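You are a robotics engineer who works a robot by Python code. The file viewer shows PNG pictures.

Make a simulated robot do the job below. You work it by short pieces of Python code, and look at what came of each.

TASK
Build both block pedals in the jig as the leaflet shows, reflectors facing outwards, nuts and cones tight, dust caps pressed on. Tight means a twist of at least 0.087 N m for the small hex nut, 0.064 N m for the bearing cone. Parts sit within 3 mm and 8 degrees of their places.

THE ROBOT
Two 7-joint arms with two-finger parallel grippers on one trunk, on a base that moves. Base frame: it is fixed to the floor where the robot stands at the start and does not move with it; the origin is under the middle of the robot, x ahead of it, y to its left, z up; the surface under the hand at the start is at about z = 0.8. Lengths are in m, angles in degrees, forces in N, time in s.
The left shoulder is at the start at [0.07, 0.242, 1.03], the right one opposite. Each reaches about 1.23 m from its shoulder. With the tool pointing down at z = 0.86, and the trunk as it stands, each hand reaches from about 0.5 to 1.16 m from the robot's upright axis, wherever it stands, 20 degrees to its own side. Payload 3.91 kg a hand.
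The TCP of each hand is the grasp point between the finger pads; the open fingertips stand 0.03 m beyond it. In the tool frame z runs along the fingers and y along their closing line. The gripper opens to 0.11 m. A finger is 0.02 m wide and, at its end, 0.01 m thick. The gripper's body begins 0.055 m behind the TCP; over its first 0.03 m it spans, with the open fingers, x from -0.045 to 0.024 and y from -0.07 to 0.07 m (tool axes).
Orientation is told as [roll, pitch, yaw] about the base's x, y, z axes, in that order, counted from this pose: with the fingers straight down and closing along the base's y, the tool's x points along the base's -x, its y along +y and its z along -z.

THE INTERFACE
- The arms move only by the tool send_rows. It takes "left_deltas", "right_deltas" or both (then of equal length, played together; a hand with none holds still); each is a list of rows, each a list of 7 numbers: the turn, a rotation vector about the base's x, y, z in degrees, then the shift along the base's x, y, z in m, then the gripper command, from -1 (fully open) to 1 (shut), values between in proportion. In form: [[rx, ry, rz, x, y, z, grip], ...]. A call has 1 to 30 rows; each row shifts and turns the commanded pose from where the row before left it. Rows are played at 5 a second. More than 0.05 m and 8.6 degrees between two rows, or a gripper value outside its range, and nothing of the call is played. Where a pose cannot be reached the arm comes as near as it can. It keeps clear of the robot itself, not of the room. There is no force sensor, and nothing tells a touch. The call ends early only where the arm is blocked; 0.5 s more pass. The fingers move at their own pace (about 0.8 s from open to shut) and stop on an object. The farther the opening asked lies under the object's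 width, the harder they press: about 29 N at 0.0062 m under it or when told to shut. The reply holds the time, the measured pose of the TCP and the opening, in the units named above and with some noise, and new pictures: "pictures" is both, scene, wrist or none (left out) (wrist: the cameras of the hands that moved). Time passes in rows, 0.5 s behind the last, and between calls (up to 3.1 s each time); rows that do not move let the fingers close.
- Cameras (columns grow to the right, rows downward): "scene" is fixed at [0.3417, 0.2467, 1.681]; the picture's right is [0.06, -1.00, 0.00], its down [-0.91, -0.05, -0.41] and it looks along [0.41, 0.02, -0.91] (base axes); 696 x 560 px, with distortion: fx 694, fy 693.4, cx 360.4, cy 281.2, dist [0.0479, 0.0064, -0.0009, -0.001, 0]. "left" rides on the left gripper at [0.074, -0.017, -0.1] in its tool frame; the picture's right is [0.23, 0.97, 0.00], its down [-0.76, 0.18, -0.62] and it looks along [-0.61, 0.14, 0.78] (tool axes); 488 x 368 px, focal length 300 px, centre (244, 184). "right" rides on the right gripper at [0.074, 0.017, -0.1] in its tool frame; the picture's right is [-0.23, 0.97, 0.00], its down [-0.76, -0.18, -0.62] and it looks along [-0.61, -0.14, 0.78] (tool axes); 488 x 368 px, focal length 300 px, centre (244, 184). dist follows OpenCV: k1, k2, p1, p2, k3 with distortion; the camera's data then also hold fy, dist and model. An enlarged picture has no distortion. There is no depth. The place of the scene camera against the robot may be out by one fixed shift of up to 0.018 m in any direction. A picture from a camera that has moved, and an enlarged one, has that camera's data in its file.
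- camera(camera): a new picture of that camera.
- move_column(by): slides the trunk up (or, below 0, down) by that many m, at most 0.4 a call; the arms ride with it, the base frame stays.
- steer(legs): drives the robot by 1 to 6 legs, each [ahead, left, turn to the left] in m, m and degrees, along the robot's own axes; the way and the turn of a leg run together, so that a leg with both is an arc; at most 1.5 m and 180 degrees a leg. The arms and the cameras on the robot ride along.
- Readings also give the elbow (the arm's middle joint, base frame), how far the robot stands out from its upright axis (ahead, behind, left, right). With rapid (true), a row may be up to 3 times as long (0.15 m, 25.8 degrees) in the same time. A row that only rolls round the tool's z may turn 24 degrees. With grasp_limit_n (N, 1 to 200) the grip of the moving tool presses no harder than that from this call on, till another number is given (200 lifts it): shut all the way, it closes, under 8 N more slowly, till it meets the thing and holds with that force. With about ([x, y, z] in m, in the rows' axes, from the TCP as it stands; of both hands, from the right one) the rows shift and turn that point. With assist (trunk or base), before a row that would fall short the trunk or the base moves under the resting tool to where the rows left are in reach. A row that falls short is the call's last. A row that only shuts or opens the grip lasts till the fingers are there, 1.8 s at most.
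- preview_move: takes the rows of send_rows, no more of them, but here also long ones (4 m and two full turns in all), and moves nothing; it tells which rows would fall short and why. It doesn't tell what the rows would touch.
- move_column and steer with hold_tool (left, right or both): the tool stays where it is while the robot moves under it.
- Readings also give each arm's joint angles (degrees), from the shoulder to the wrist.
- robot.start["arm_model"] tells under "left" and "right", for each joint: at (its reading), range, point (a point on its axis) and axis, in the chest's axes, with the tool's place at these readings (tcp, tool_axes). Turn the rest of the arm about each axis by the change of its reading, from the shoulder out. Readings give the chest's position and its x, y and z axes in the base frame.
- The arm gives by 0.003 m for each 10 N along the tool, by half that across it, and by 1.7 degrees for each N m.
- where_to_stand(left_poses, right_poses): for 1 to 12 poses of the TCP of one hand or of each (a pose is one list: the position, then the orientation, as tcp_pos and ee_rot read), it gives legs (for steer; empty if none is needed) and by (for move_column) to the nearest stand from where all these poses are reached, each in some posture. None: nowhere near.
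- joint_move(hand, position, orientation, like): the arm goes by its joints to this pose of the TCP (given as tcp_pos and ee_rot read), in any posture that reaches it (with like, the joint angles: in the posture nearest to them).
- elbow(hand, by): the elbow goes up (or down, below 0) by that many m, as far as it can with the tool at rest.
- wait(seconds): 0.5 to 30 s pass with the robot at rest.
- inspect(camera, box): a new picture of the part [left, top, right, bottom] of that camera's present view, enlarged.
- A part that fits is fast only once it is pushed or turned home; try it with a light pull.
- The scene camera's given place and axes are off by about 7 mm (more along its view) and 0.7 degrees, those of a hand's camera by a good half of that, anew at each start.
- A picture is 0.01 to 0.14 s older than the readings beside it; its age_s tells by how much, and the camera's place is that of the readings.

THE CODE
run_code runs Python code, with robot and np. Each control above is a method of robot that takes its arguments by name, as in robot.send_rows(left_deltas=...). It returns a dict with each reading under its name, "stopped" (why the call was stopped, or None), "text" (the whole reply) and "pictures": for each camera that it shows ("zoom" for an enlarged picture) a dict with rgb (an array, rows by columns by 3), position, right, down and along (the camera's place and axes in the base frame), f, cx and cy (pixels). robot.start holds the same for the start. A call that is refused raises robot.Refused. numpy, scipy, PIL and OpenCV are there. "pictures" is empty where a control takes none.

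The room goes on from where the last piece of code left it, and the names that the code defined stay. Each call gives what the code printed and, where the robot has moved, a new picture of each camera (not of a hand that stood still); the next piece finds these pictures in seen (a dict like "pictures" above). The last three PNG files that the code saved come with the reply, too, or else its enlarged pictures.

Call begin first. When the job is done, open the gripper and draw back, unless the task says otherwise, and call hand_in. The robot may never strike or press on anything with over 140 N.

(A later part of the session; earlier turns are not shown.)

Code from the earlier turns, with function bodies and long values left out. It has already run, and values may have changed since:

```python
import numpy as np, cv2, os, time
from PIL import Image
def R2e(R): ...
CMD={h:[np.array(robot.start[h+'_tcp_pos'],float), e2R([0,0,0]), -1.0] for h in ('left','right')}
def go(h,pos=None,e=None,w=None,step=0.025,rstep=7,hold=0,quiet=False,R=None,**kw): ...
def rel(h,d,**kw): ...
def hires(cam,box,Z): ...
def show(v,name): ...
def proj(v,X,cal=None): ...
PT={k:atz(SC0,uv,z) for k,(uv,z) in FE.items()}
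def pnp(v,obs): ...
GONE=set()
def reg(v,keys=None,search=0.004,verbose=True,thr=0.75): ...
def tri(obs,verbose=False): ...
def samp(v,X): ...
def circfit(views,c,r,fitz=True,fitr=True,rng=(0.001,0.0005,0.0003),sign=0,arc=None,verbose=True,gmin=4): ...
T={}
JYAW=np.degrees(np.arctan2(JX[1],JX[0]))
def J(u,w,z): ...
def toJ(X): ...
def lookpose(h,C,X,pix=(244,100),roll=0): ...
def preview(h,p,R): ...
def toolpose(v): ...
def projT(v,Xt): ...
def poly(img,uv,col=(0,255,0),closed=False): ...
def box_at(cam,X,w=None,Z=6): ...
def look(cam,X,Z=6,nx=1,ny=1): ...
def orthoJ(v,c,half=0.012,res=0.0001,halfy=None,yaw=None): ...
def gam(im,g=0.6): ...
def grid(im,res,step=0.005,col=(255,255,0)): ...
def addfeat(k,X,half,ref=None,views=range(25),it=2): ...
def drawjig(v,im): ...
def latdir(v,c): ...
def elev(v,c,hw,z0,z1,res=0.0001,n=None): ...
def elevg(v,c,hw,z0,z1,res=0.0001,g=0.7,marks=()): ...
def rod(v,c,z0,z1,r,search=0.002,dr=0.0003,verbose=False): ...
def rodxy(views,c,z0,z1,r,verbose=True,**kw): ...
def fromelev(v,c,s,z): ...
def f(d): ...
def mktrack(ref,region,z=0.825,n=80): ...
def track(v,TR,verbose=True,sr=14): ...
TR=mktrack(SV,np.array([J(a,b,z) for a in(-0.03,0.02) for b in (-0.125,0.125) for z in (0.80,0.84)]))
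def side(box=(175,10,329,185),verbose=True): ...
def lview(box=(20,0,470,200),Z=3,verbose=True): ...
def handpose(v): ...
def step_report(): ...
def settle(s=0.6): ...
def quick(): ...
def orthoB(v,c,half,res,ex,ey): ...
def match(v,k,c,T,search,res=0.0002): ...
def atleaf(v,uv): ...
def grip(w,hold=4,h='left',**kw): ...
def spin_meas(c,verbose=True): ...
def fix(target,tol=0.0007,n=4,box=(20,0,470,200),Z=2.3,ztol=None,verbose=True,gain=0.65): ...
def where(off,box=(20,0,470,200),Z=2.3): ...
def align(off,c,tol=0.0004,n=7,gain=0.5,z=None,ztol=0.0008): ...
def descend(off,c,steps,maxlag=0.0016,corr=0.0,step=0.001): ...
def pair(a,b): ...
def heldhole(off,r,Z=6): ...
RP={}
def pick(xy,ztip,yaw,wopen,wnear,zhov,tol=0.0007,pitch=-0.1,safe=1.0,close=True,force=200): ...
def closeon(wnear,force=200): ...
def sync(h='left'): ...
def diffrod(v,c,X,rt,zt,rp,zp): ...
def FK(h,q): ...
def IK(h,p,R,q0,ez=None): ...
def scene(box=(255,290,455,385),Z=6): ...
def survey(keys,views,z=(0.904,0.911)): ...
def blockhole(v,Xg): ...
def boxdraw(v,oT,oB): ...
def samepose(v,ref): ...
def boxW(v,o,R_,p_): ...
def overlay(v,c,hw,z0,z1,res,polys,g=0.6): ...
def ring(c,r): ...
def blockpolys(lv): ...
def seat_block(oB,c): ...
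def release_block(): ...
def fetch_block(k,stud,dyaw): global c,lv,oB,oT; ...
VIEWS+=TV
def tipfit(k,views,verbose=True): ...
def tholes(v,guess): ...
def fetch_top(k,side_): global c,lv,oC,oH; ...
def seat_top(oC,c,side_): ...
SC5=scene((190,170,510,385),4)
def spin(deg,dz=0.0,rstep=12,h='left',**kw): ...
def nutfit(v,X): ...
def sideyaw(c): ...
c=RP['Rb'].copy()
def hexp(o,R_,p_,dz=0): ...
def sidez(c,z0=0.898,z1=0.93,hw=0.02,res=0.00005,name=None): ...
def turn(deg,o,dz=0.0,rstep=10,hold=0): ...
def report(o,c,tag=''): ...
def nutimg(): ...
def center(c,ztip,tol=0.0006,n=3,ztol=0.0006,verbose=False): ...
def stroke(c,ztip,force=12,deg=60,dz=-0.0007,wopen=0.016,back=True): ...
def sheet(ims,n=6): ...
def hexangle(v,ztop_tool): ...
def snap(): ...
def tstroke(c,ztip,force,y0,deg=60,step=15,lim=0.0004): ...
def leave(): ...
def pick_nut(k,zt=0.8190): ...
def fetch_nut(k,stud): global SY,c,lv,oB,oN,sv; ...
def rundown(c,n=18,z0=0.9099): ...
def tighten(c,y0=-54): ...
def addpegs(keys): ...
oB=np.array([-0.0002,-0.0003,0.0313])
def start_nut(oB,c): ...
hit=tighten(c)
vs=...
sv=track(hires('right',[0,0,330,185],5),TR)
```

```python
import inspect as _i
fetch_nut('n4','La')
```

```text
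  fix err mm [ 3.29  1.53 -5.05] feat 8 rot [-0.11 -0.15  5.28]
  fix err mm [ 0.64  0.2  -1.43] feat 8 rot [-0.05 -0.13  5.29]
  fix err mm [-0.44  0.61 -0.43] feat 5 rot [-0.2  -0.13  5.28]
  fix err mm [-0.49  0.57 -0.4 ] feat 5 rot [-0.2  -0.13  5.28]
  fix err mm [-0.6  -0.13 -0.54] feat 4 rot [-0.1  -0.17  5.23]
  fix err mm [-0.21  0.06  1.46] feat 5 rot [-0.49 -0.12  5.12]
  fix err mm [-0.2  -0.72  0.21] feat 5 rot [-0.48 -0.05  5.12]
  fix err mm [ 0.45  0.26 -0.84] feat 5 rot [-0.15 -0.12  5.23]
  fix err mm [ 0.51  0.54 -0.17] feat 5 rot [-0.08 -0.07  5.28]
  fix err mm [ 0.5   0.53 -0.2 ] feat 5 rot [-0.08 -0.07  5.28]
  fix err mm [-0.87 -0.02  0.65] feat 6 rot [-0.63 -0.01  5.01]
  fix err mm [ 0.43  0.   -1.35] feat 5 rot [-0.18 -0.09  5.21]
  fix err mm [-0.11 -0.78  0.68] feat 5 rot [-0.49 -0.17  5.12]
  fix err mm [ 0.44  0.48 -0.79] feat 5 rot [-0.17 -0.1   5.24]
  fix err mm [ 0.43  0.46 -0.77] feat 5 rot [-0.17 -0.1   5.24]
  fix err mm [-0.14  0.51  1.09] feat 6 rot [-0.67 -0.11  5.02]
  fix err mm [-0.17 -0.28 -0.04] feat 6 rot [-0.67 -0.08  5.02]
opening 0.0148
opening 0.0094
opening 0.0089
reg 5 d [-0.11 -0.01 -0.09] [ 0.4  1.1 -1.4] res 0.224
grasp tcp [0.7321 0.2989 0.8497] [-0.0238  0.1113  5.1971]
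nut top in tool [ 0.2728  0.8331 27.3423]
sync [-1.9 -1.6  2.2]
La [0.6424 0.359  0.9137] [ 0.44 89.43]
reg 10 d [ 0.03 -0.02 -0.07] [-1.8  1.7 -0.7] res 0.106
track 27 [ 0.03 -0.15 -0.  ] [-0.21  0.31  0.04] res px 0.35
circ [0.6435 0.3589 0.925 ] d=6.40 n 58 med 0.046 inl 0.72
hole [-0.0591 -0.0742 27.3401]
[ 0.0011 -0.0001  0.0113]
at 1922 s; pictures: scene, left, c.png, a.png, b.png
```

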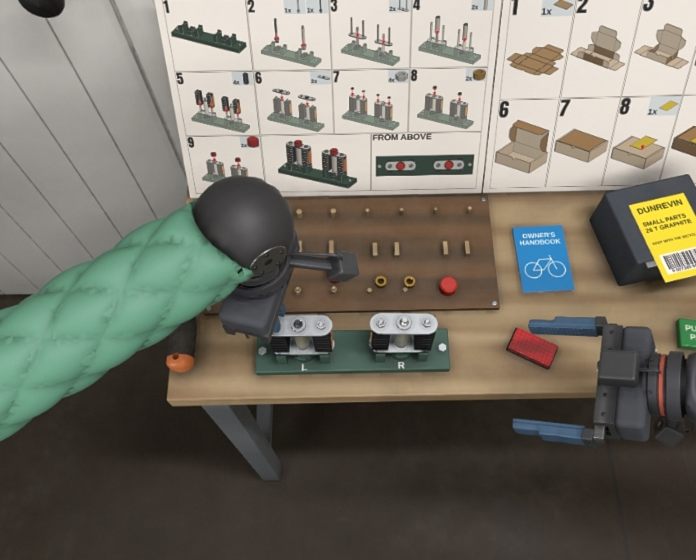

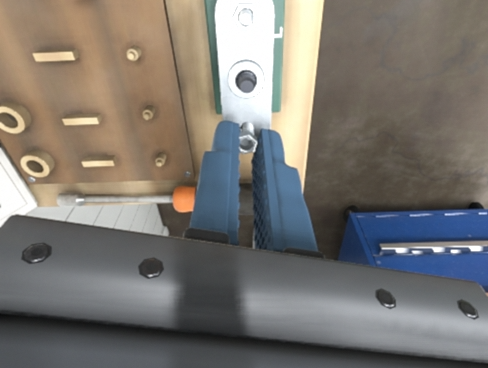

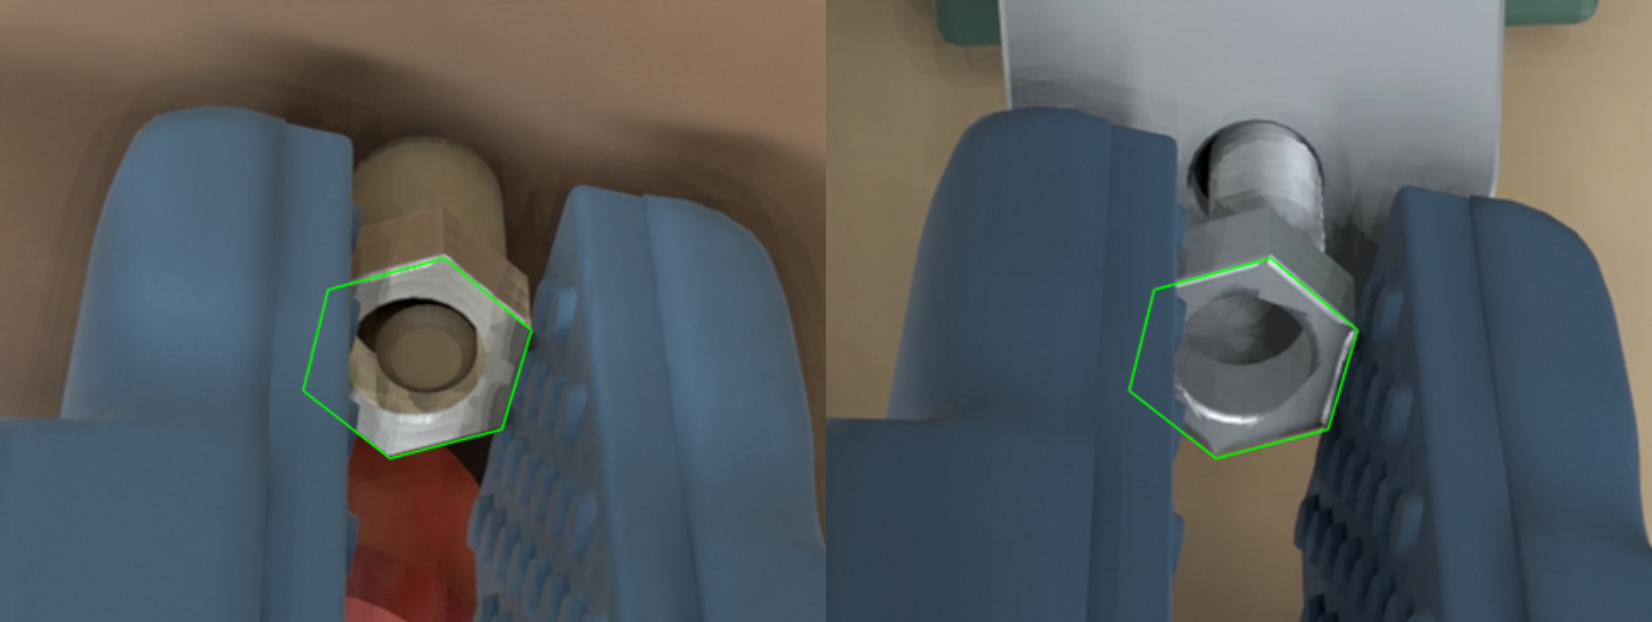

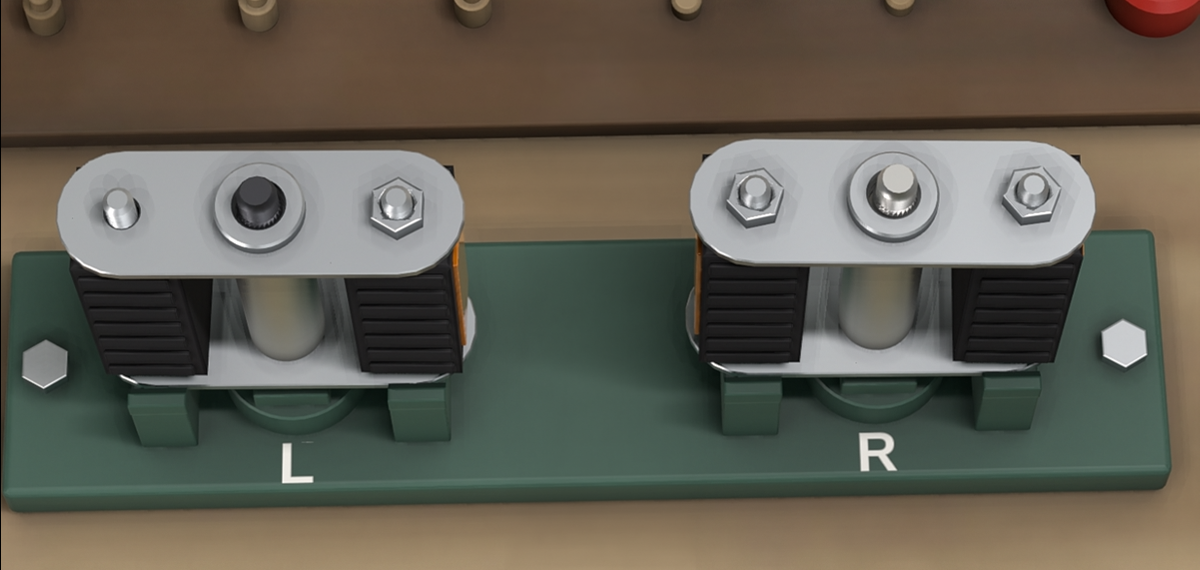

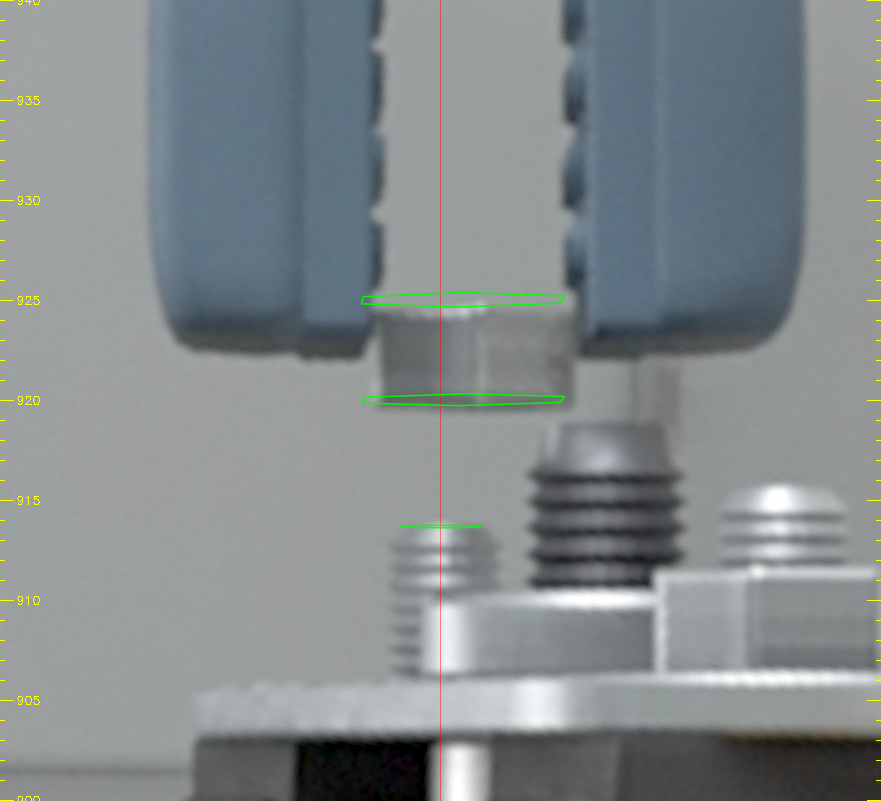

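```python
oB=np.array([-0.0001,-0.0004,0.0322])
start_nut(oB,c)
```

```text
align err [-0.55 -0.09  0.  ] z 0.9154 rot [-0.21  0.42 78.8 ] feat 9
  align err [-0.57 -0.12  0.  ] z 0.9154 rot [-0.21  0.42 78.8 ] feat 9
  align err [0.42 0.21 0.  ] z 0.9155 rot [-0.23  0.36 78.82] feat 9
  down z 0.9145 lag 1.2 err [ 0.22 -0.19] rot [-0.18  0.43 78.82] feat 9
  down z 0.9129 lag 0.9 err [0.08 0.19] rot [-0.18  0.37 78.82] feat 9
  down z 0.9122 lag 1.5 err [0.23 0.11] rot [-0.27  0.46 78.78] feat 9
  down z 0.9113 lag 0.1 err [-0.08  0.36] rot [-0.2   0.37 78.8 ] feat 9
  down z 0.9101 lag -0.3 err [ 0.61 -0.02] rot [-0.16  0.33 78.95] feat 8
  down z 0.9101 lag 0.9 err [0.52 0.  ] rot [-0.14  0.3  78.95] feat 8
 z 0.9097 err [0.62 0.73] rot [ -0.13   0.25 -17.  ] cmdyaw -18.0 open 0.0089 feat 8
 z 0.9094 err [1.25 0.11] rot [   0.19    0.05 -113.05] cmdyaw -114.0 open 0.0089 feat 8
at 1943 s; pictures: scene, left, a.png
```

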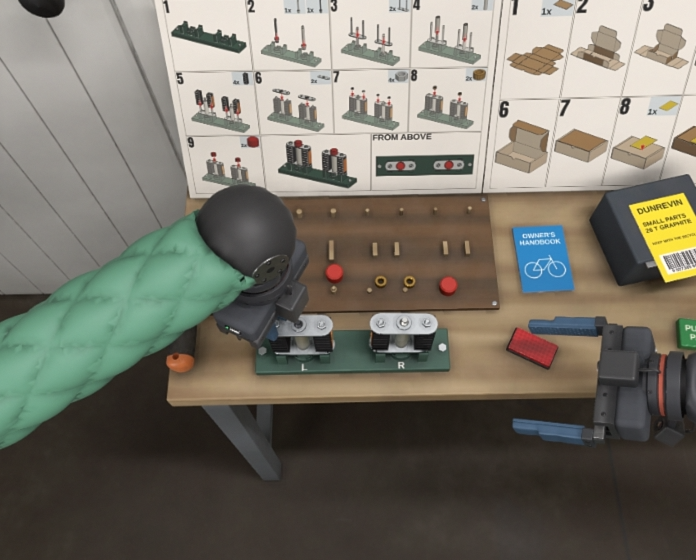

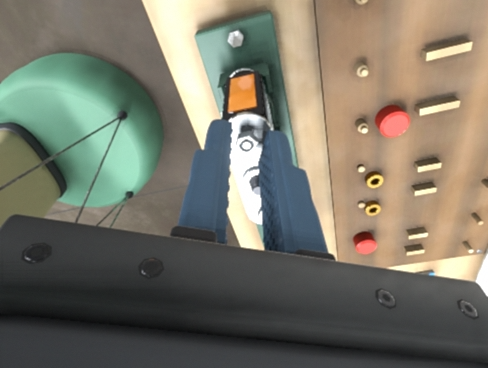

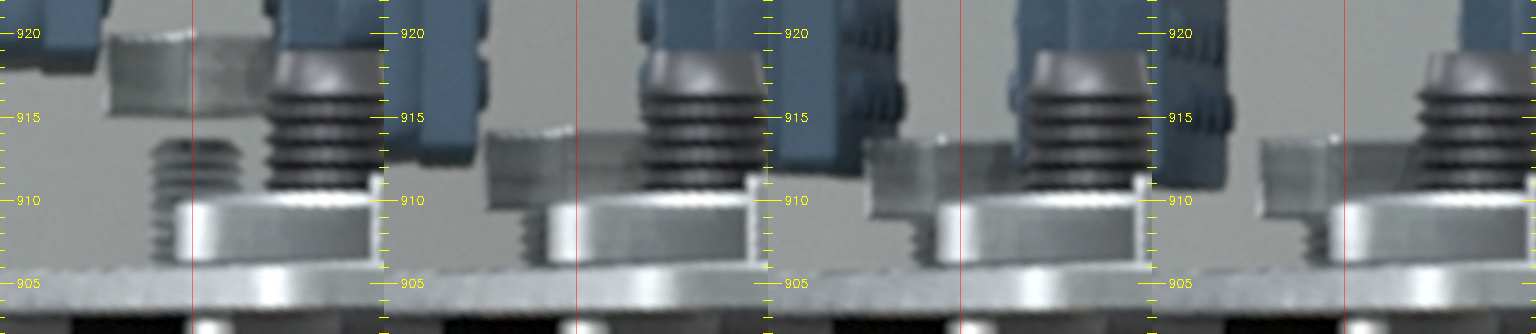

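```python
rundown(c,20)
```

```text
stroke err [-0.1 -0.2 -0. ] feat 11 open 0.0093 0.0093 0.0093 yaw -113.1
stroke err [-0.4 -0.2 -0. ] feat 11 open 0.0092 0.0092 0.0092 yaw -113.0
stroke err [-0.5  0.5 -0.3] feat 11 open 0.0095 0.0095 0.0095 yaw -113.0
stroke err [-0.4  0.2  0.4] feat 11 open 0.0093 0.0093 0.0093 yaw -112.6
stroke err [ 0.1 -0.3  0.3] feat 12 open 0.0093 0.0093 0.0093 yaw -113.2
stroke err [0.2 0.1 0.3] feat 11 open 0.0094 0.0094 0.0094 yaw -113.1
stroke err [-0.4 -0.2 -0.3] feat 12 open 0.0094 0.0094 0.0094 yaw -113.1
stroke err [ 0.5 -0.1 -0.4] feat 11 open 0.0093 0.0093 0.0093 yaw -113.1
stroke err [ 0.4 -0.2 -0.2] feat 11 open 0.0094 0.0094 0.0094 yaw -112.8
stroke err [ 0.2  0.3 -0.7] feat 11 open 0.0094 0.0094 0.0094 yaw -113.2
stroke err [ 0.2  0.2 -0.3] feat 11 open 0.0093 0.0093 0.0093 yaw -113.0
stroke err [0.1 0.  0.2] feat 11 open 0.0093 0.0093 0.0093 yaw -113.0
stroke err [ 0.1 -0.2  0.4] feat 11 open 0.0095 0.0095 0.0095 yaw -113.0
stroke err [0.3 0.  0.1] feat 11 open 0.0095 0.0095 0.0095 yaw -112.8
stroke err [ 0.6 -0.1 -0.3] feat 11 open 0.0095 0.0095 0.0095 yaw -113.1
stroke err [ 0.4 -0.2  0.2] feat 11 open 0.0094 0.0094 0.0094 yaw -113.0
stroke err [ 0.2 -0.  -0.2] feat 11 open 0.0092 0.0092 0.0092 yaw -113.3
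stroke err [-0.5  0.   0.4] feat 11 open 0.0094 0.0094 0.0094 yaw -113.1
stroke err [ 0.1 -0.5 -0.4] feat 11 open 0.0095 0.0095 0.0095 yaw -113.3
stroke err [ 0.2 -0.3 -0.4] feat 11 open 0.0094 0.0094 0.0094 yaw -112.6
at 2116 s; pictures: scene, b.png
```

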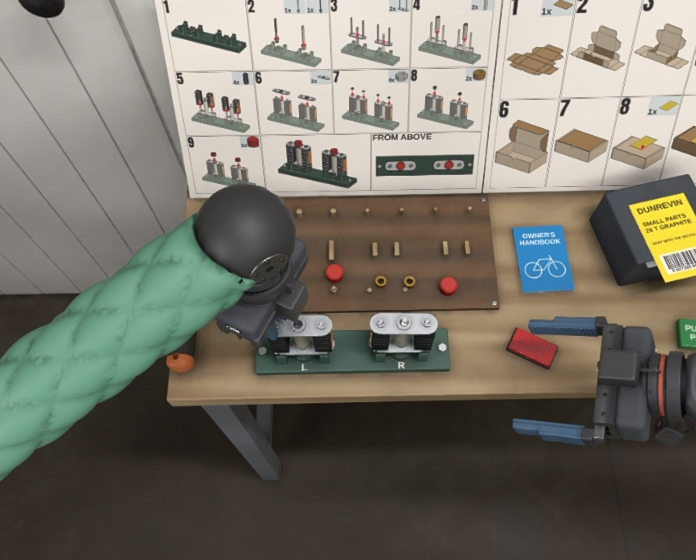

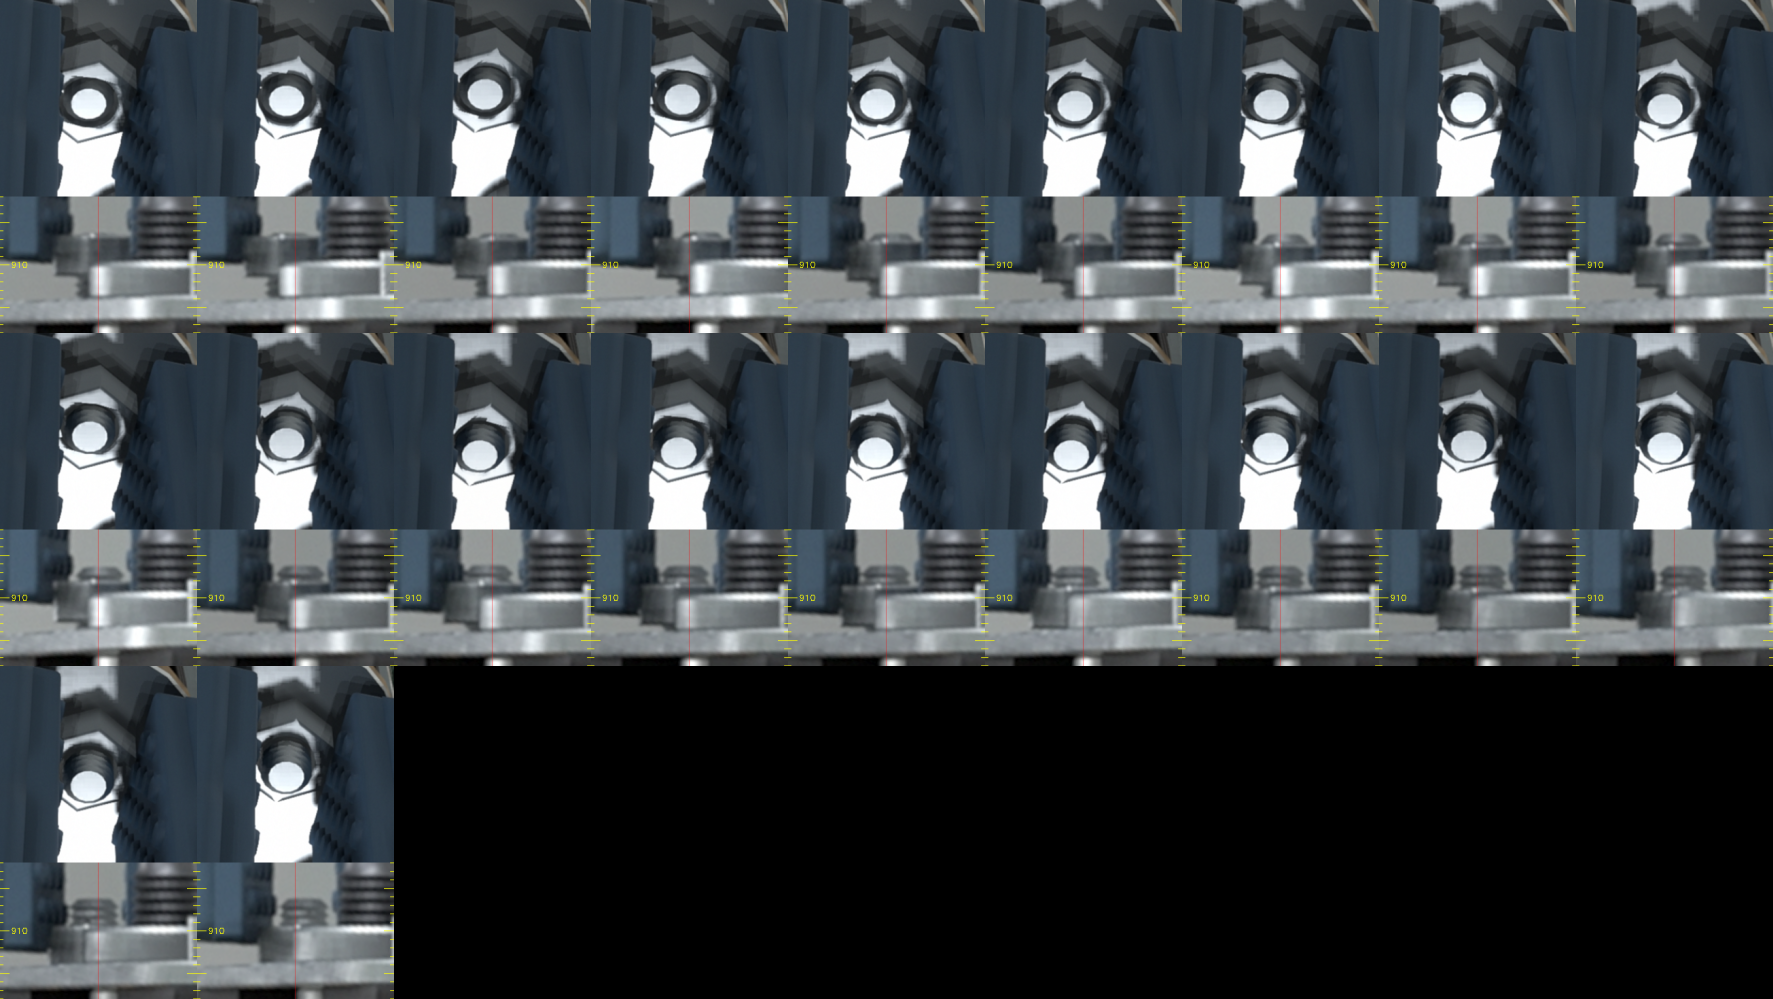

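```python
hit=tighten(c); print(hit)
```

```text
force 200 from -54 turned 60 open [0.0093, 0.0093, 0.0093, 0.0093, 0.0093, 0.0093, 0.0093] err [-0.4 -0.4  0.2]
force 200 from -54 turned 60 open [0.0093, 0.0093, 0.0093, 0.0093, 0.0093, 0.0093, 0.0093] err [ 0.2 -0.1  0.2]
force 200 from -54 turned 60 open [0.0093, 0.0093, 0.0092, 0.0093, 0.0093, 0.0093, 0.0093] err [0.8 0.2 0.1]
force 200 from -54 turned 30 open [0.0093, 0.0093, 0.0094, 0.01] err [-0.7  0.7  0.3]
True
at 2174 s; pictures: scene, left, c.png
```

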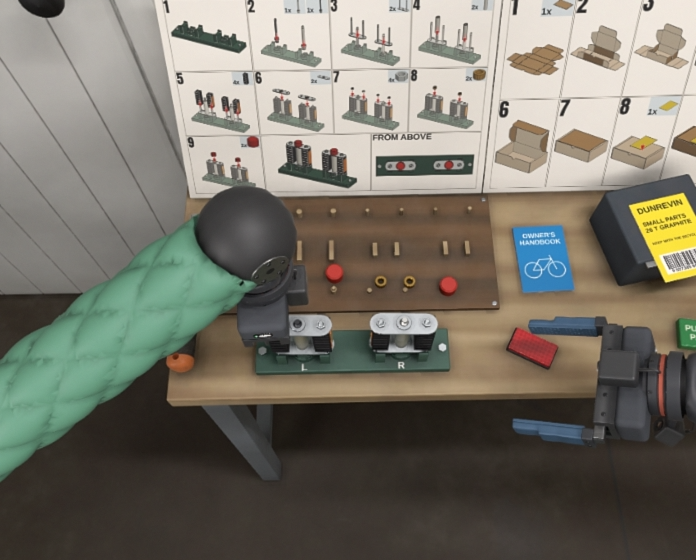

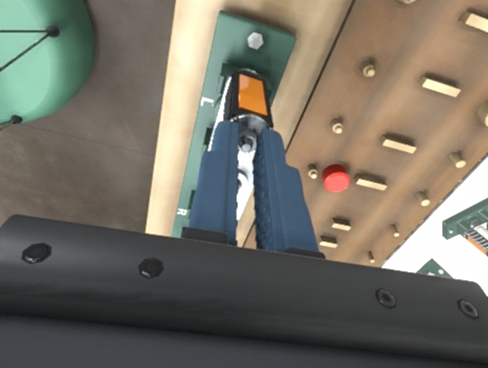

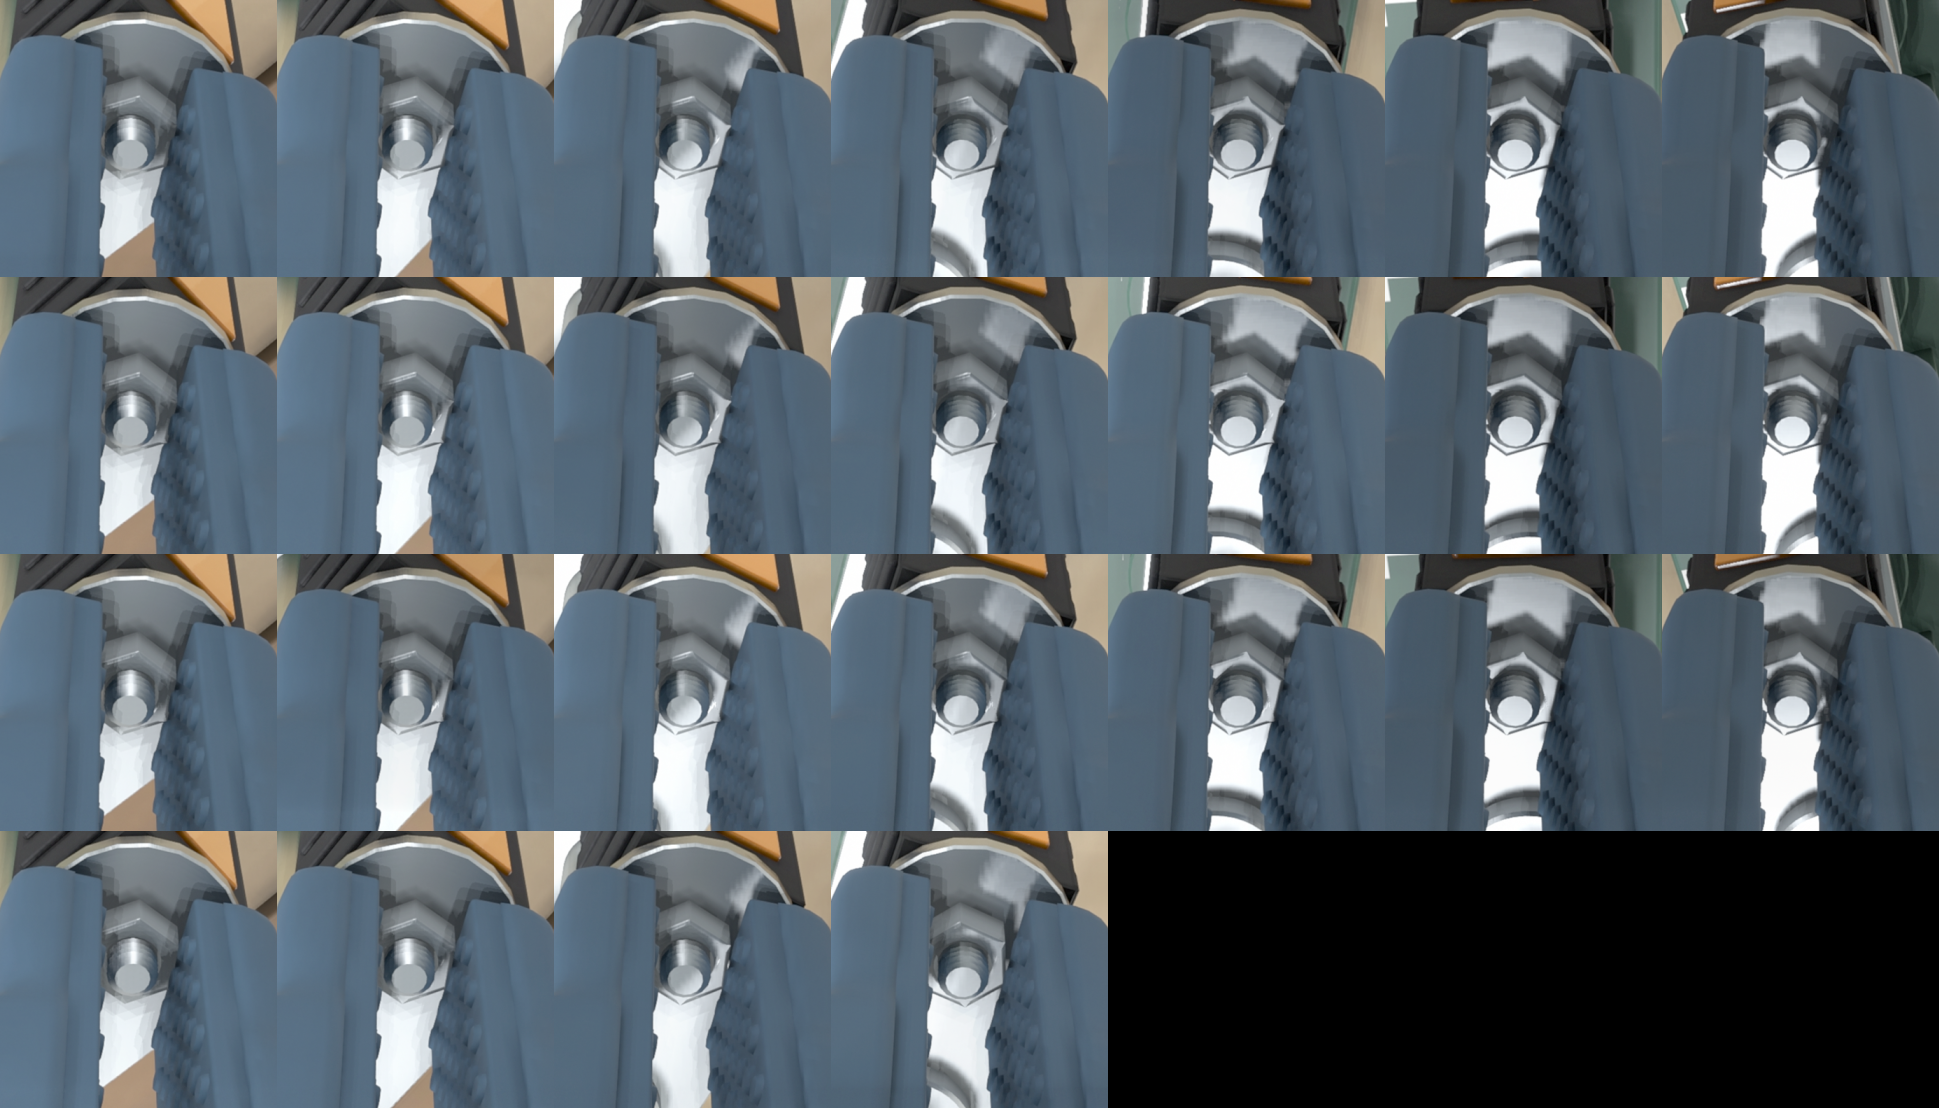

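```python
leave()
go('left',[0.66,0.42,1.02],[0,0,JYAW],step=0.02,quiet=True); sync()
a=scene((355,255,471,348)); show(a,'a.png')
b=hires('scene',[400,60,485,135],6); c_=hires('scene',[180,128,300,200],6)
show(b,'b.png'); show(c_,'c.png')
print({k:np.round(v,4) for k,v in PT.items()}); print(GONE)
```

```text
{'JL': array([0.64  , 0.3856, 0.8177]), 'JR': array([0.6569, 0.1539, 0.8178]), 'rFL': array([0.6986, 0.4651, 0.8079]), 'rFR': array([0.7262, 0.0834, 0.8081]), 'n1': array([0.7211, 0.4434, 0.8223]), 'n2': array([0.7246, 0.3955, 0.8223]), 'n3': array([0.7281, 0.3476, 0.8223]), 'n4': array([0.7317, 0.2997, 0.8224]), 'cp1': array([0.7349, 0.2516, 0.8122]), 'cp2': array([0.7383, 0.2038, 0.8124]), 'h1': array([0.7808, 0.426 , 0.8199]), 'h2': array([0.7891, 0.3289, 0.82  ]), 't1a': array([0.7938, 0.2589, 0.8201]), 't1b': array([0.7977, 0.2051, 0.8201]), 't2a': array([0.8006, 0.1622, 0.8202]), 't2b': array([0.8049, 0.1083, 0.8204]), 'c1': array([0.7472, 0.2369, 0.8153]), 'c2': array([0.7492, 0.1981, 0.8154]), 'L': array([0.6218, 0.33  , 0.8142]), 'R': array([0.6308, 0.2063, 0.8143]), 'rBL': array([0.8597, 0.477 , 0.8072]), 'lf0': array([0.9346, 0.2499, 0.8832]), 'lf3': array([0.9166, 0.4333, 0.874 ]), 'lf4': array([0.9371, 0.2308, 0.885 ]), 'lf5': array([0.9118, 0.5046, 0.8746]), 'lf8': array([0.9044, 0.476 , 0.8585]), 'lf9': array([0.9022, 0.4437, 0.8507]), 'lf10': array([0.9183, 0.3251, 0.8644]), 'lf11': array([0.9216, 0.3742, 0.8758]), 'lf13': array([0.9114, 0.3735, 0.8582]), 'lf14': array([0.9066, 0.3246, 0.8442]), 'lf15': array([0.9175, 0.2956, 0.8593]), 'lf16': array([0.9207, 0.3445, 0.8708]), 'lf20': array([0.9186, 0.2496, 0.8555]), 'lf23': array([0.9155, 0.2013, 0.8441]), 'lf24': array([0.9133, 0.232 , 0.8445]), 'lf27': array([0.906 , 0.3412, 0.8451]), 'lf28': array([0.3598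, 0.2426, 1.6659]), 'lf29': array([0.9088, 0.3038, 0.8451]), 'lf30': array([0.9118, 0.3531, 0.8566]), 'lf32': array([0.8992, 0.3867, 0.8387]), 'cupL': array([0.8401, 0.4517, 0.8188]), 'cupR': array([0.8437, 0.404 , 0.8189]), 'ra1': array([0.7933, 0.4487, 0.8175]), 'ra2': array([0.7967, 0.4049, 0.8175]), 'ra3': array([0.8006, 0.3518, 0.8175]), 'ra4': array([0.8034, 0.3079, 0.8177]), 'pg1': array([0.8465, 0.3563, 0.8212]), 'pg2': array([0.8502, 0.3083, 0.8212]), 'pg3': array([0.8536, 0.2603, 0.8211]), 'pg4': array([0.8569, 0.2124, 0.8212]), 'pg5': array([0.8606, 0.1645, 0.821 ]), 'pg6': array([0.864 , 0.1166, 0.8211]), 'rBR': array([0.8876, 0.0951, 0.8078]), 'rb0': array([0.7667, 0.4467, 0.8175]), 'rb1': array([0.7699, 0.4029, 0.8175]), 'rb2': array([0.7735, 0.3499, 0.8175]), 'rb3': array([0.7766, 0.3059, 0.8175]), 'rc0': array([0.7947, 0.2472, 0.8174]), 'rc1': array([0.7969, 0.2172, 0.8175]), 'rc2': array([0.8018, 0.1503, 0.8173]), 'rc3': array([0.804 , 0.1204, 0.8174]), 'pn1': array([0.7217, 0.444 , 0.8198]), 'pn2': array([0.7252, 0.3959, 0.8201])}
{'t1b', 'h1', 'n1', 'n3', 'n4', 't2a', 't1a', 'h2', 'n2', 't2b'}
at 2181 s; pictures: scene, left, a.png, b.png, c.png
```

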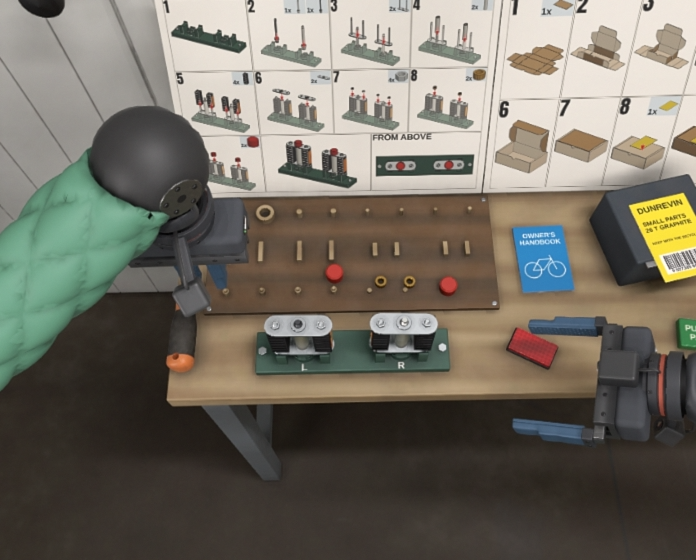

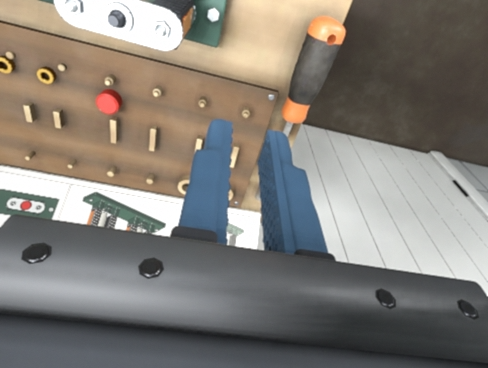

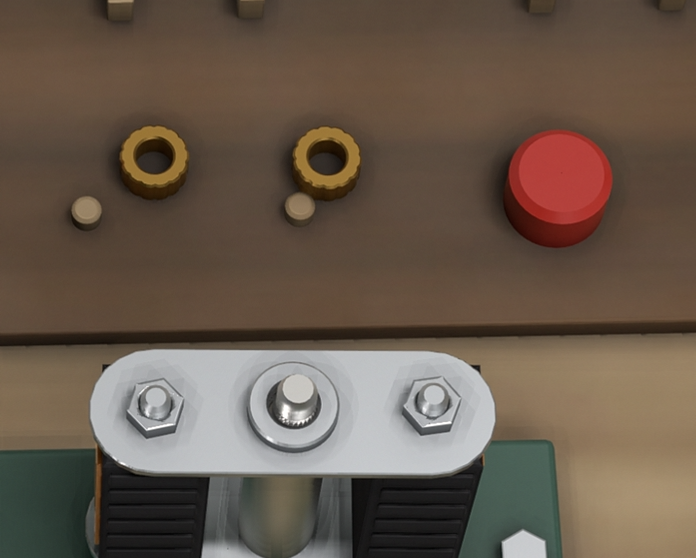

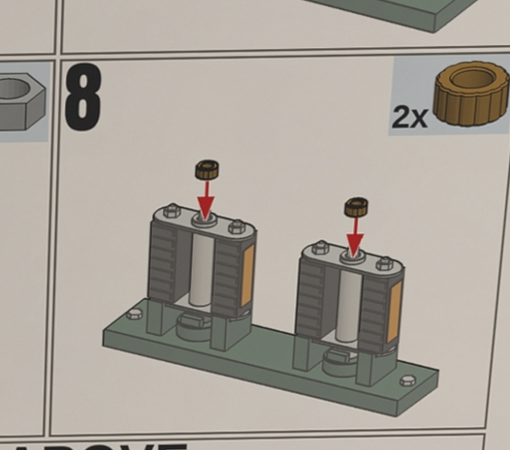

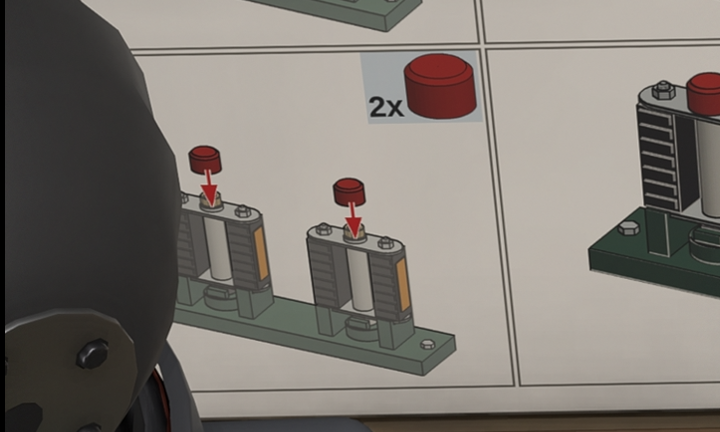

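```python
CY=JYAW-31
X=np.array([0.7475,0.2370,0.8154])
go('left',[X[0],X[1],1.0],[0,-0.1,CY],w=0.026,step=0.02,quiet=True); sync()
go('left',[X[0],X[1],0.868],step=0.012,quiet=True); v=fix([X[0],X[1],0.865],0.001,ztol=0.002)
H6=samepose(hires('left',[190,70,300,160],6),v)
for k in ('c1','c2'):
    c_,r_=circfit([a],PT[k],0.0044,fitz=False,fitr=True)
c_,r_=circfit([H6],X,0.0044,fitz=False,fitr=True)
c2_,r2_=circfit([H6,a],X,0.0044,fitz=True,fitr=True)
im=gam(H6['img'],0.8); poly(im,projT(H6,ring(c2_,r2_)) if False else np.array([proj(H6,p) for p in ring(c2_,r2_)]),(0,255,0),True)
show(cv2.resize(im,None,fx=1.8,fy=1.8),'b.png'); show(v,'a.png')
```

```text
fix err mm [ 1.02 -0.12 -3.67] feat 8 rot [  0.07   0.13 -25.38]
  fix err mm [-0.09  0.41 -2.02] feat 8 rot [  0.08   0.19 -25.37]
  fix err mm [-0.01 -0.15 -0.41] feat 8 rot [  0.06   0.15 -25.37]
circ [0.7479 0.2372 0.8153] d=9.51 n 72 med 0.045 inl 0.82
circ [0.7497 0.1982 0.8154] d=9.52 n 72 med 0.046 inl 0.85
circ [0.7476 0.2371 0.8154] d=8.49 n 72 med 0.017 inl 1.00
circ [0.7497 0.2367 0.8113] d=8.77 n 128 med 0.039 inl 0.79
at 2190 s; pictures: scene, left, b.png, a.png
```

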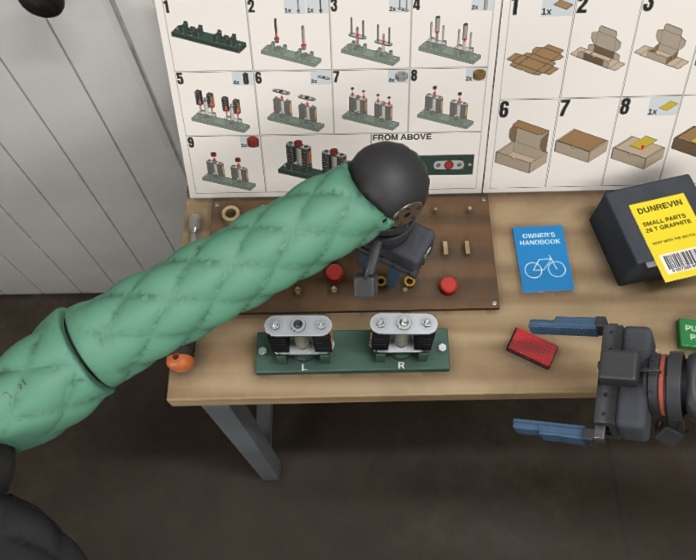

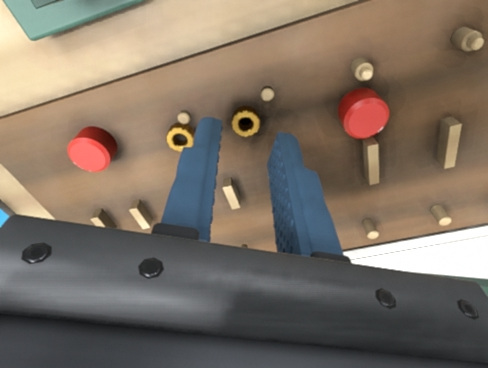

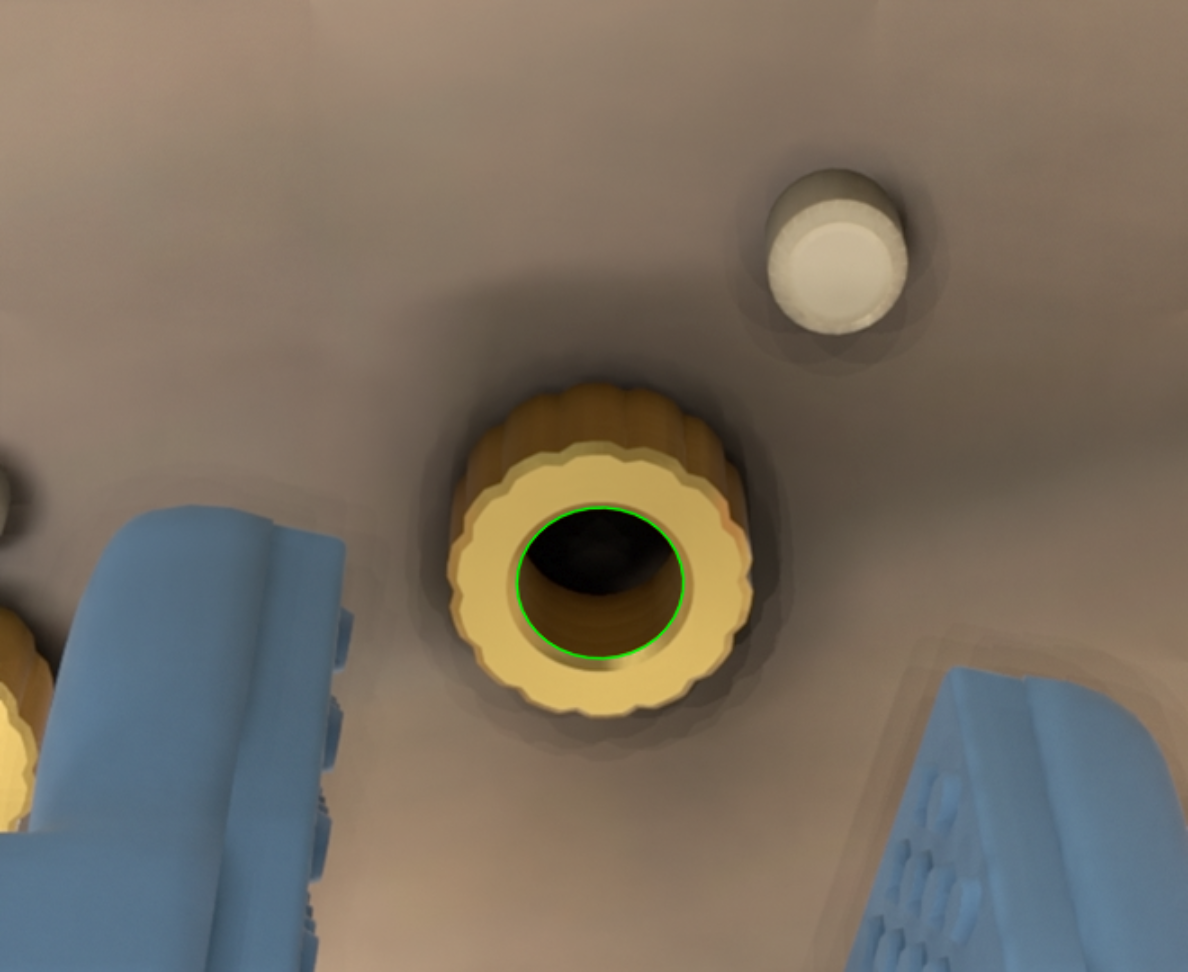

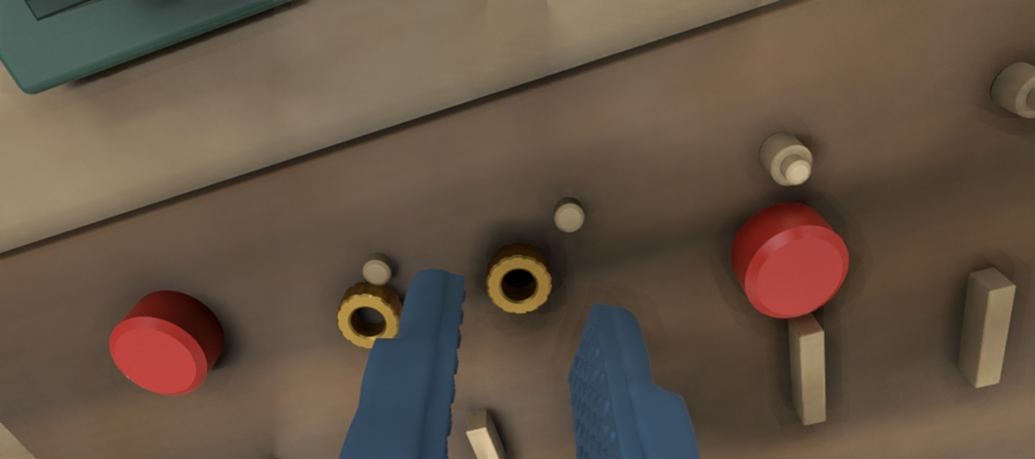

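```python
def pick_cone(k,X,zt=0.8108):
    GONE.add(k)
    v=lview(Z=2.3,verbose=False); tgt=np.r_[X[:2],zt+0.03]
    rel('left',[0,0,tgt[2]+0.002-toolpose(v)[0][2]],step=0.004,quiet=True)
    v=fix(tgt,0.0005,n=8,ztol=0.0005,gain=0.45)
    assert np.linalg.norm((toolpose(v)[0]-tgt)[:2])<0.001
    GV=closeon(0.0195); tp,tR=toolpose(GV); o=tR.T@(X-tp); print('cone top in tool',o*1000)
    G6=samepose(hires('left',[200,105,295,180],6),GV)
    rel('left',[0,0,0.008],step=0.002,quiet=True); rel('left',[0,0,0.135],step=0.02,quiet=True); sync()
    return o,G6
def inhand(o,view,r,dz=0.0005):
    tp,tR=toolpose(view); hc,_=circfit([view],tp+tR@(o+[0,0,dz]),r,fitz=False,fitr=False,rng=(0.0008,0.0004,0.0002)); return tR.T@(hc-tp)-[0,0,dz]
X=np.array([0.7477,0.2371,0.8154])
oC,G6=pick_cone('c1',X)
sc=scene((255,290,455,385)); RP['Rs']=tipfit('Rs',[sc]); RP['Ls']=tipfit('Ls',[sc]); show(sc,'a.png')
H6=hires('left',[200,105,295,180],6)
show(np.hstack([cv2.resize(gam(v['img'],0.8),None,fx=1.5,fy=1.5) for v in (G6,H6)]),'b.png')
```

```text
fix err mm [ 0.09 -0.66 -1.62] feat 3 rot [  0.13   0.22 -25.31]
  fix err mm [ 0.23 -0.98 -0.75] feat 3 rot [  0.05   0.17 -25.34]
  fix err mm [-0.9  0.5 -0.1] feat 3 rot [  0.06   0.21 -25.36]
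  fix err mm [-0.89  0.47 -0.08] feat 3 rot [  0.05   0.21 -25.35]
  fix err mm [-0.82 -0.01 -0.47] feat 3 rot [  0.05   0.21 -25.35]
  fix err mm [-0.86  0.57  0.19] feat 3 rot [  0.05   0.2  -25.36]
  fix err mm [ 0.2   0.11 -0.15] feat 3 rot [  0.06   0.17 -25.35]
opening 0.0198
opening 0.0147
opening 0.0144
reg 4 d [0.01 0.   0.02] [ 0.6 -0.2 -0.8] res 0.062
grasp tcp [0.747  0.2369 0.841 ] [  0.0912  -0.0529 -25.3407]
cone top in tool [-0.5147  0.4001 25.618 ]
Rs [0.653  0.2079 0.9177] [ -0.02 -61.97]
Ls [0.6441 0.3318 0.9177] [ 0.21 62.2 ]
at 2207 s; pictures: scene, left, a.png, b.png
```

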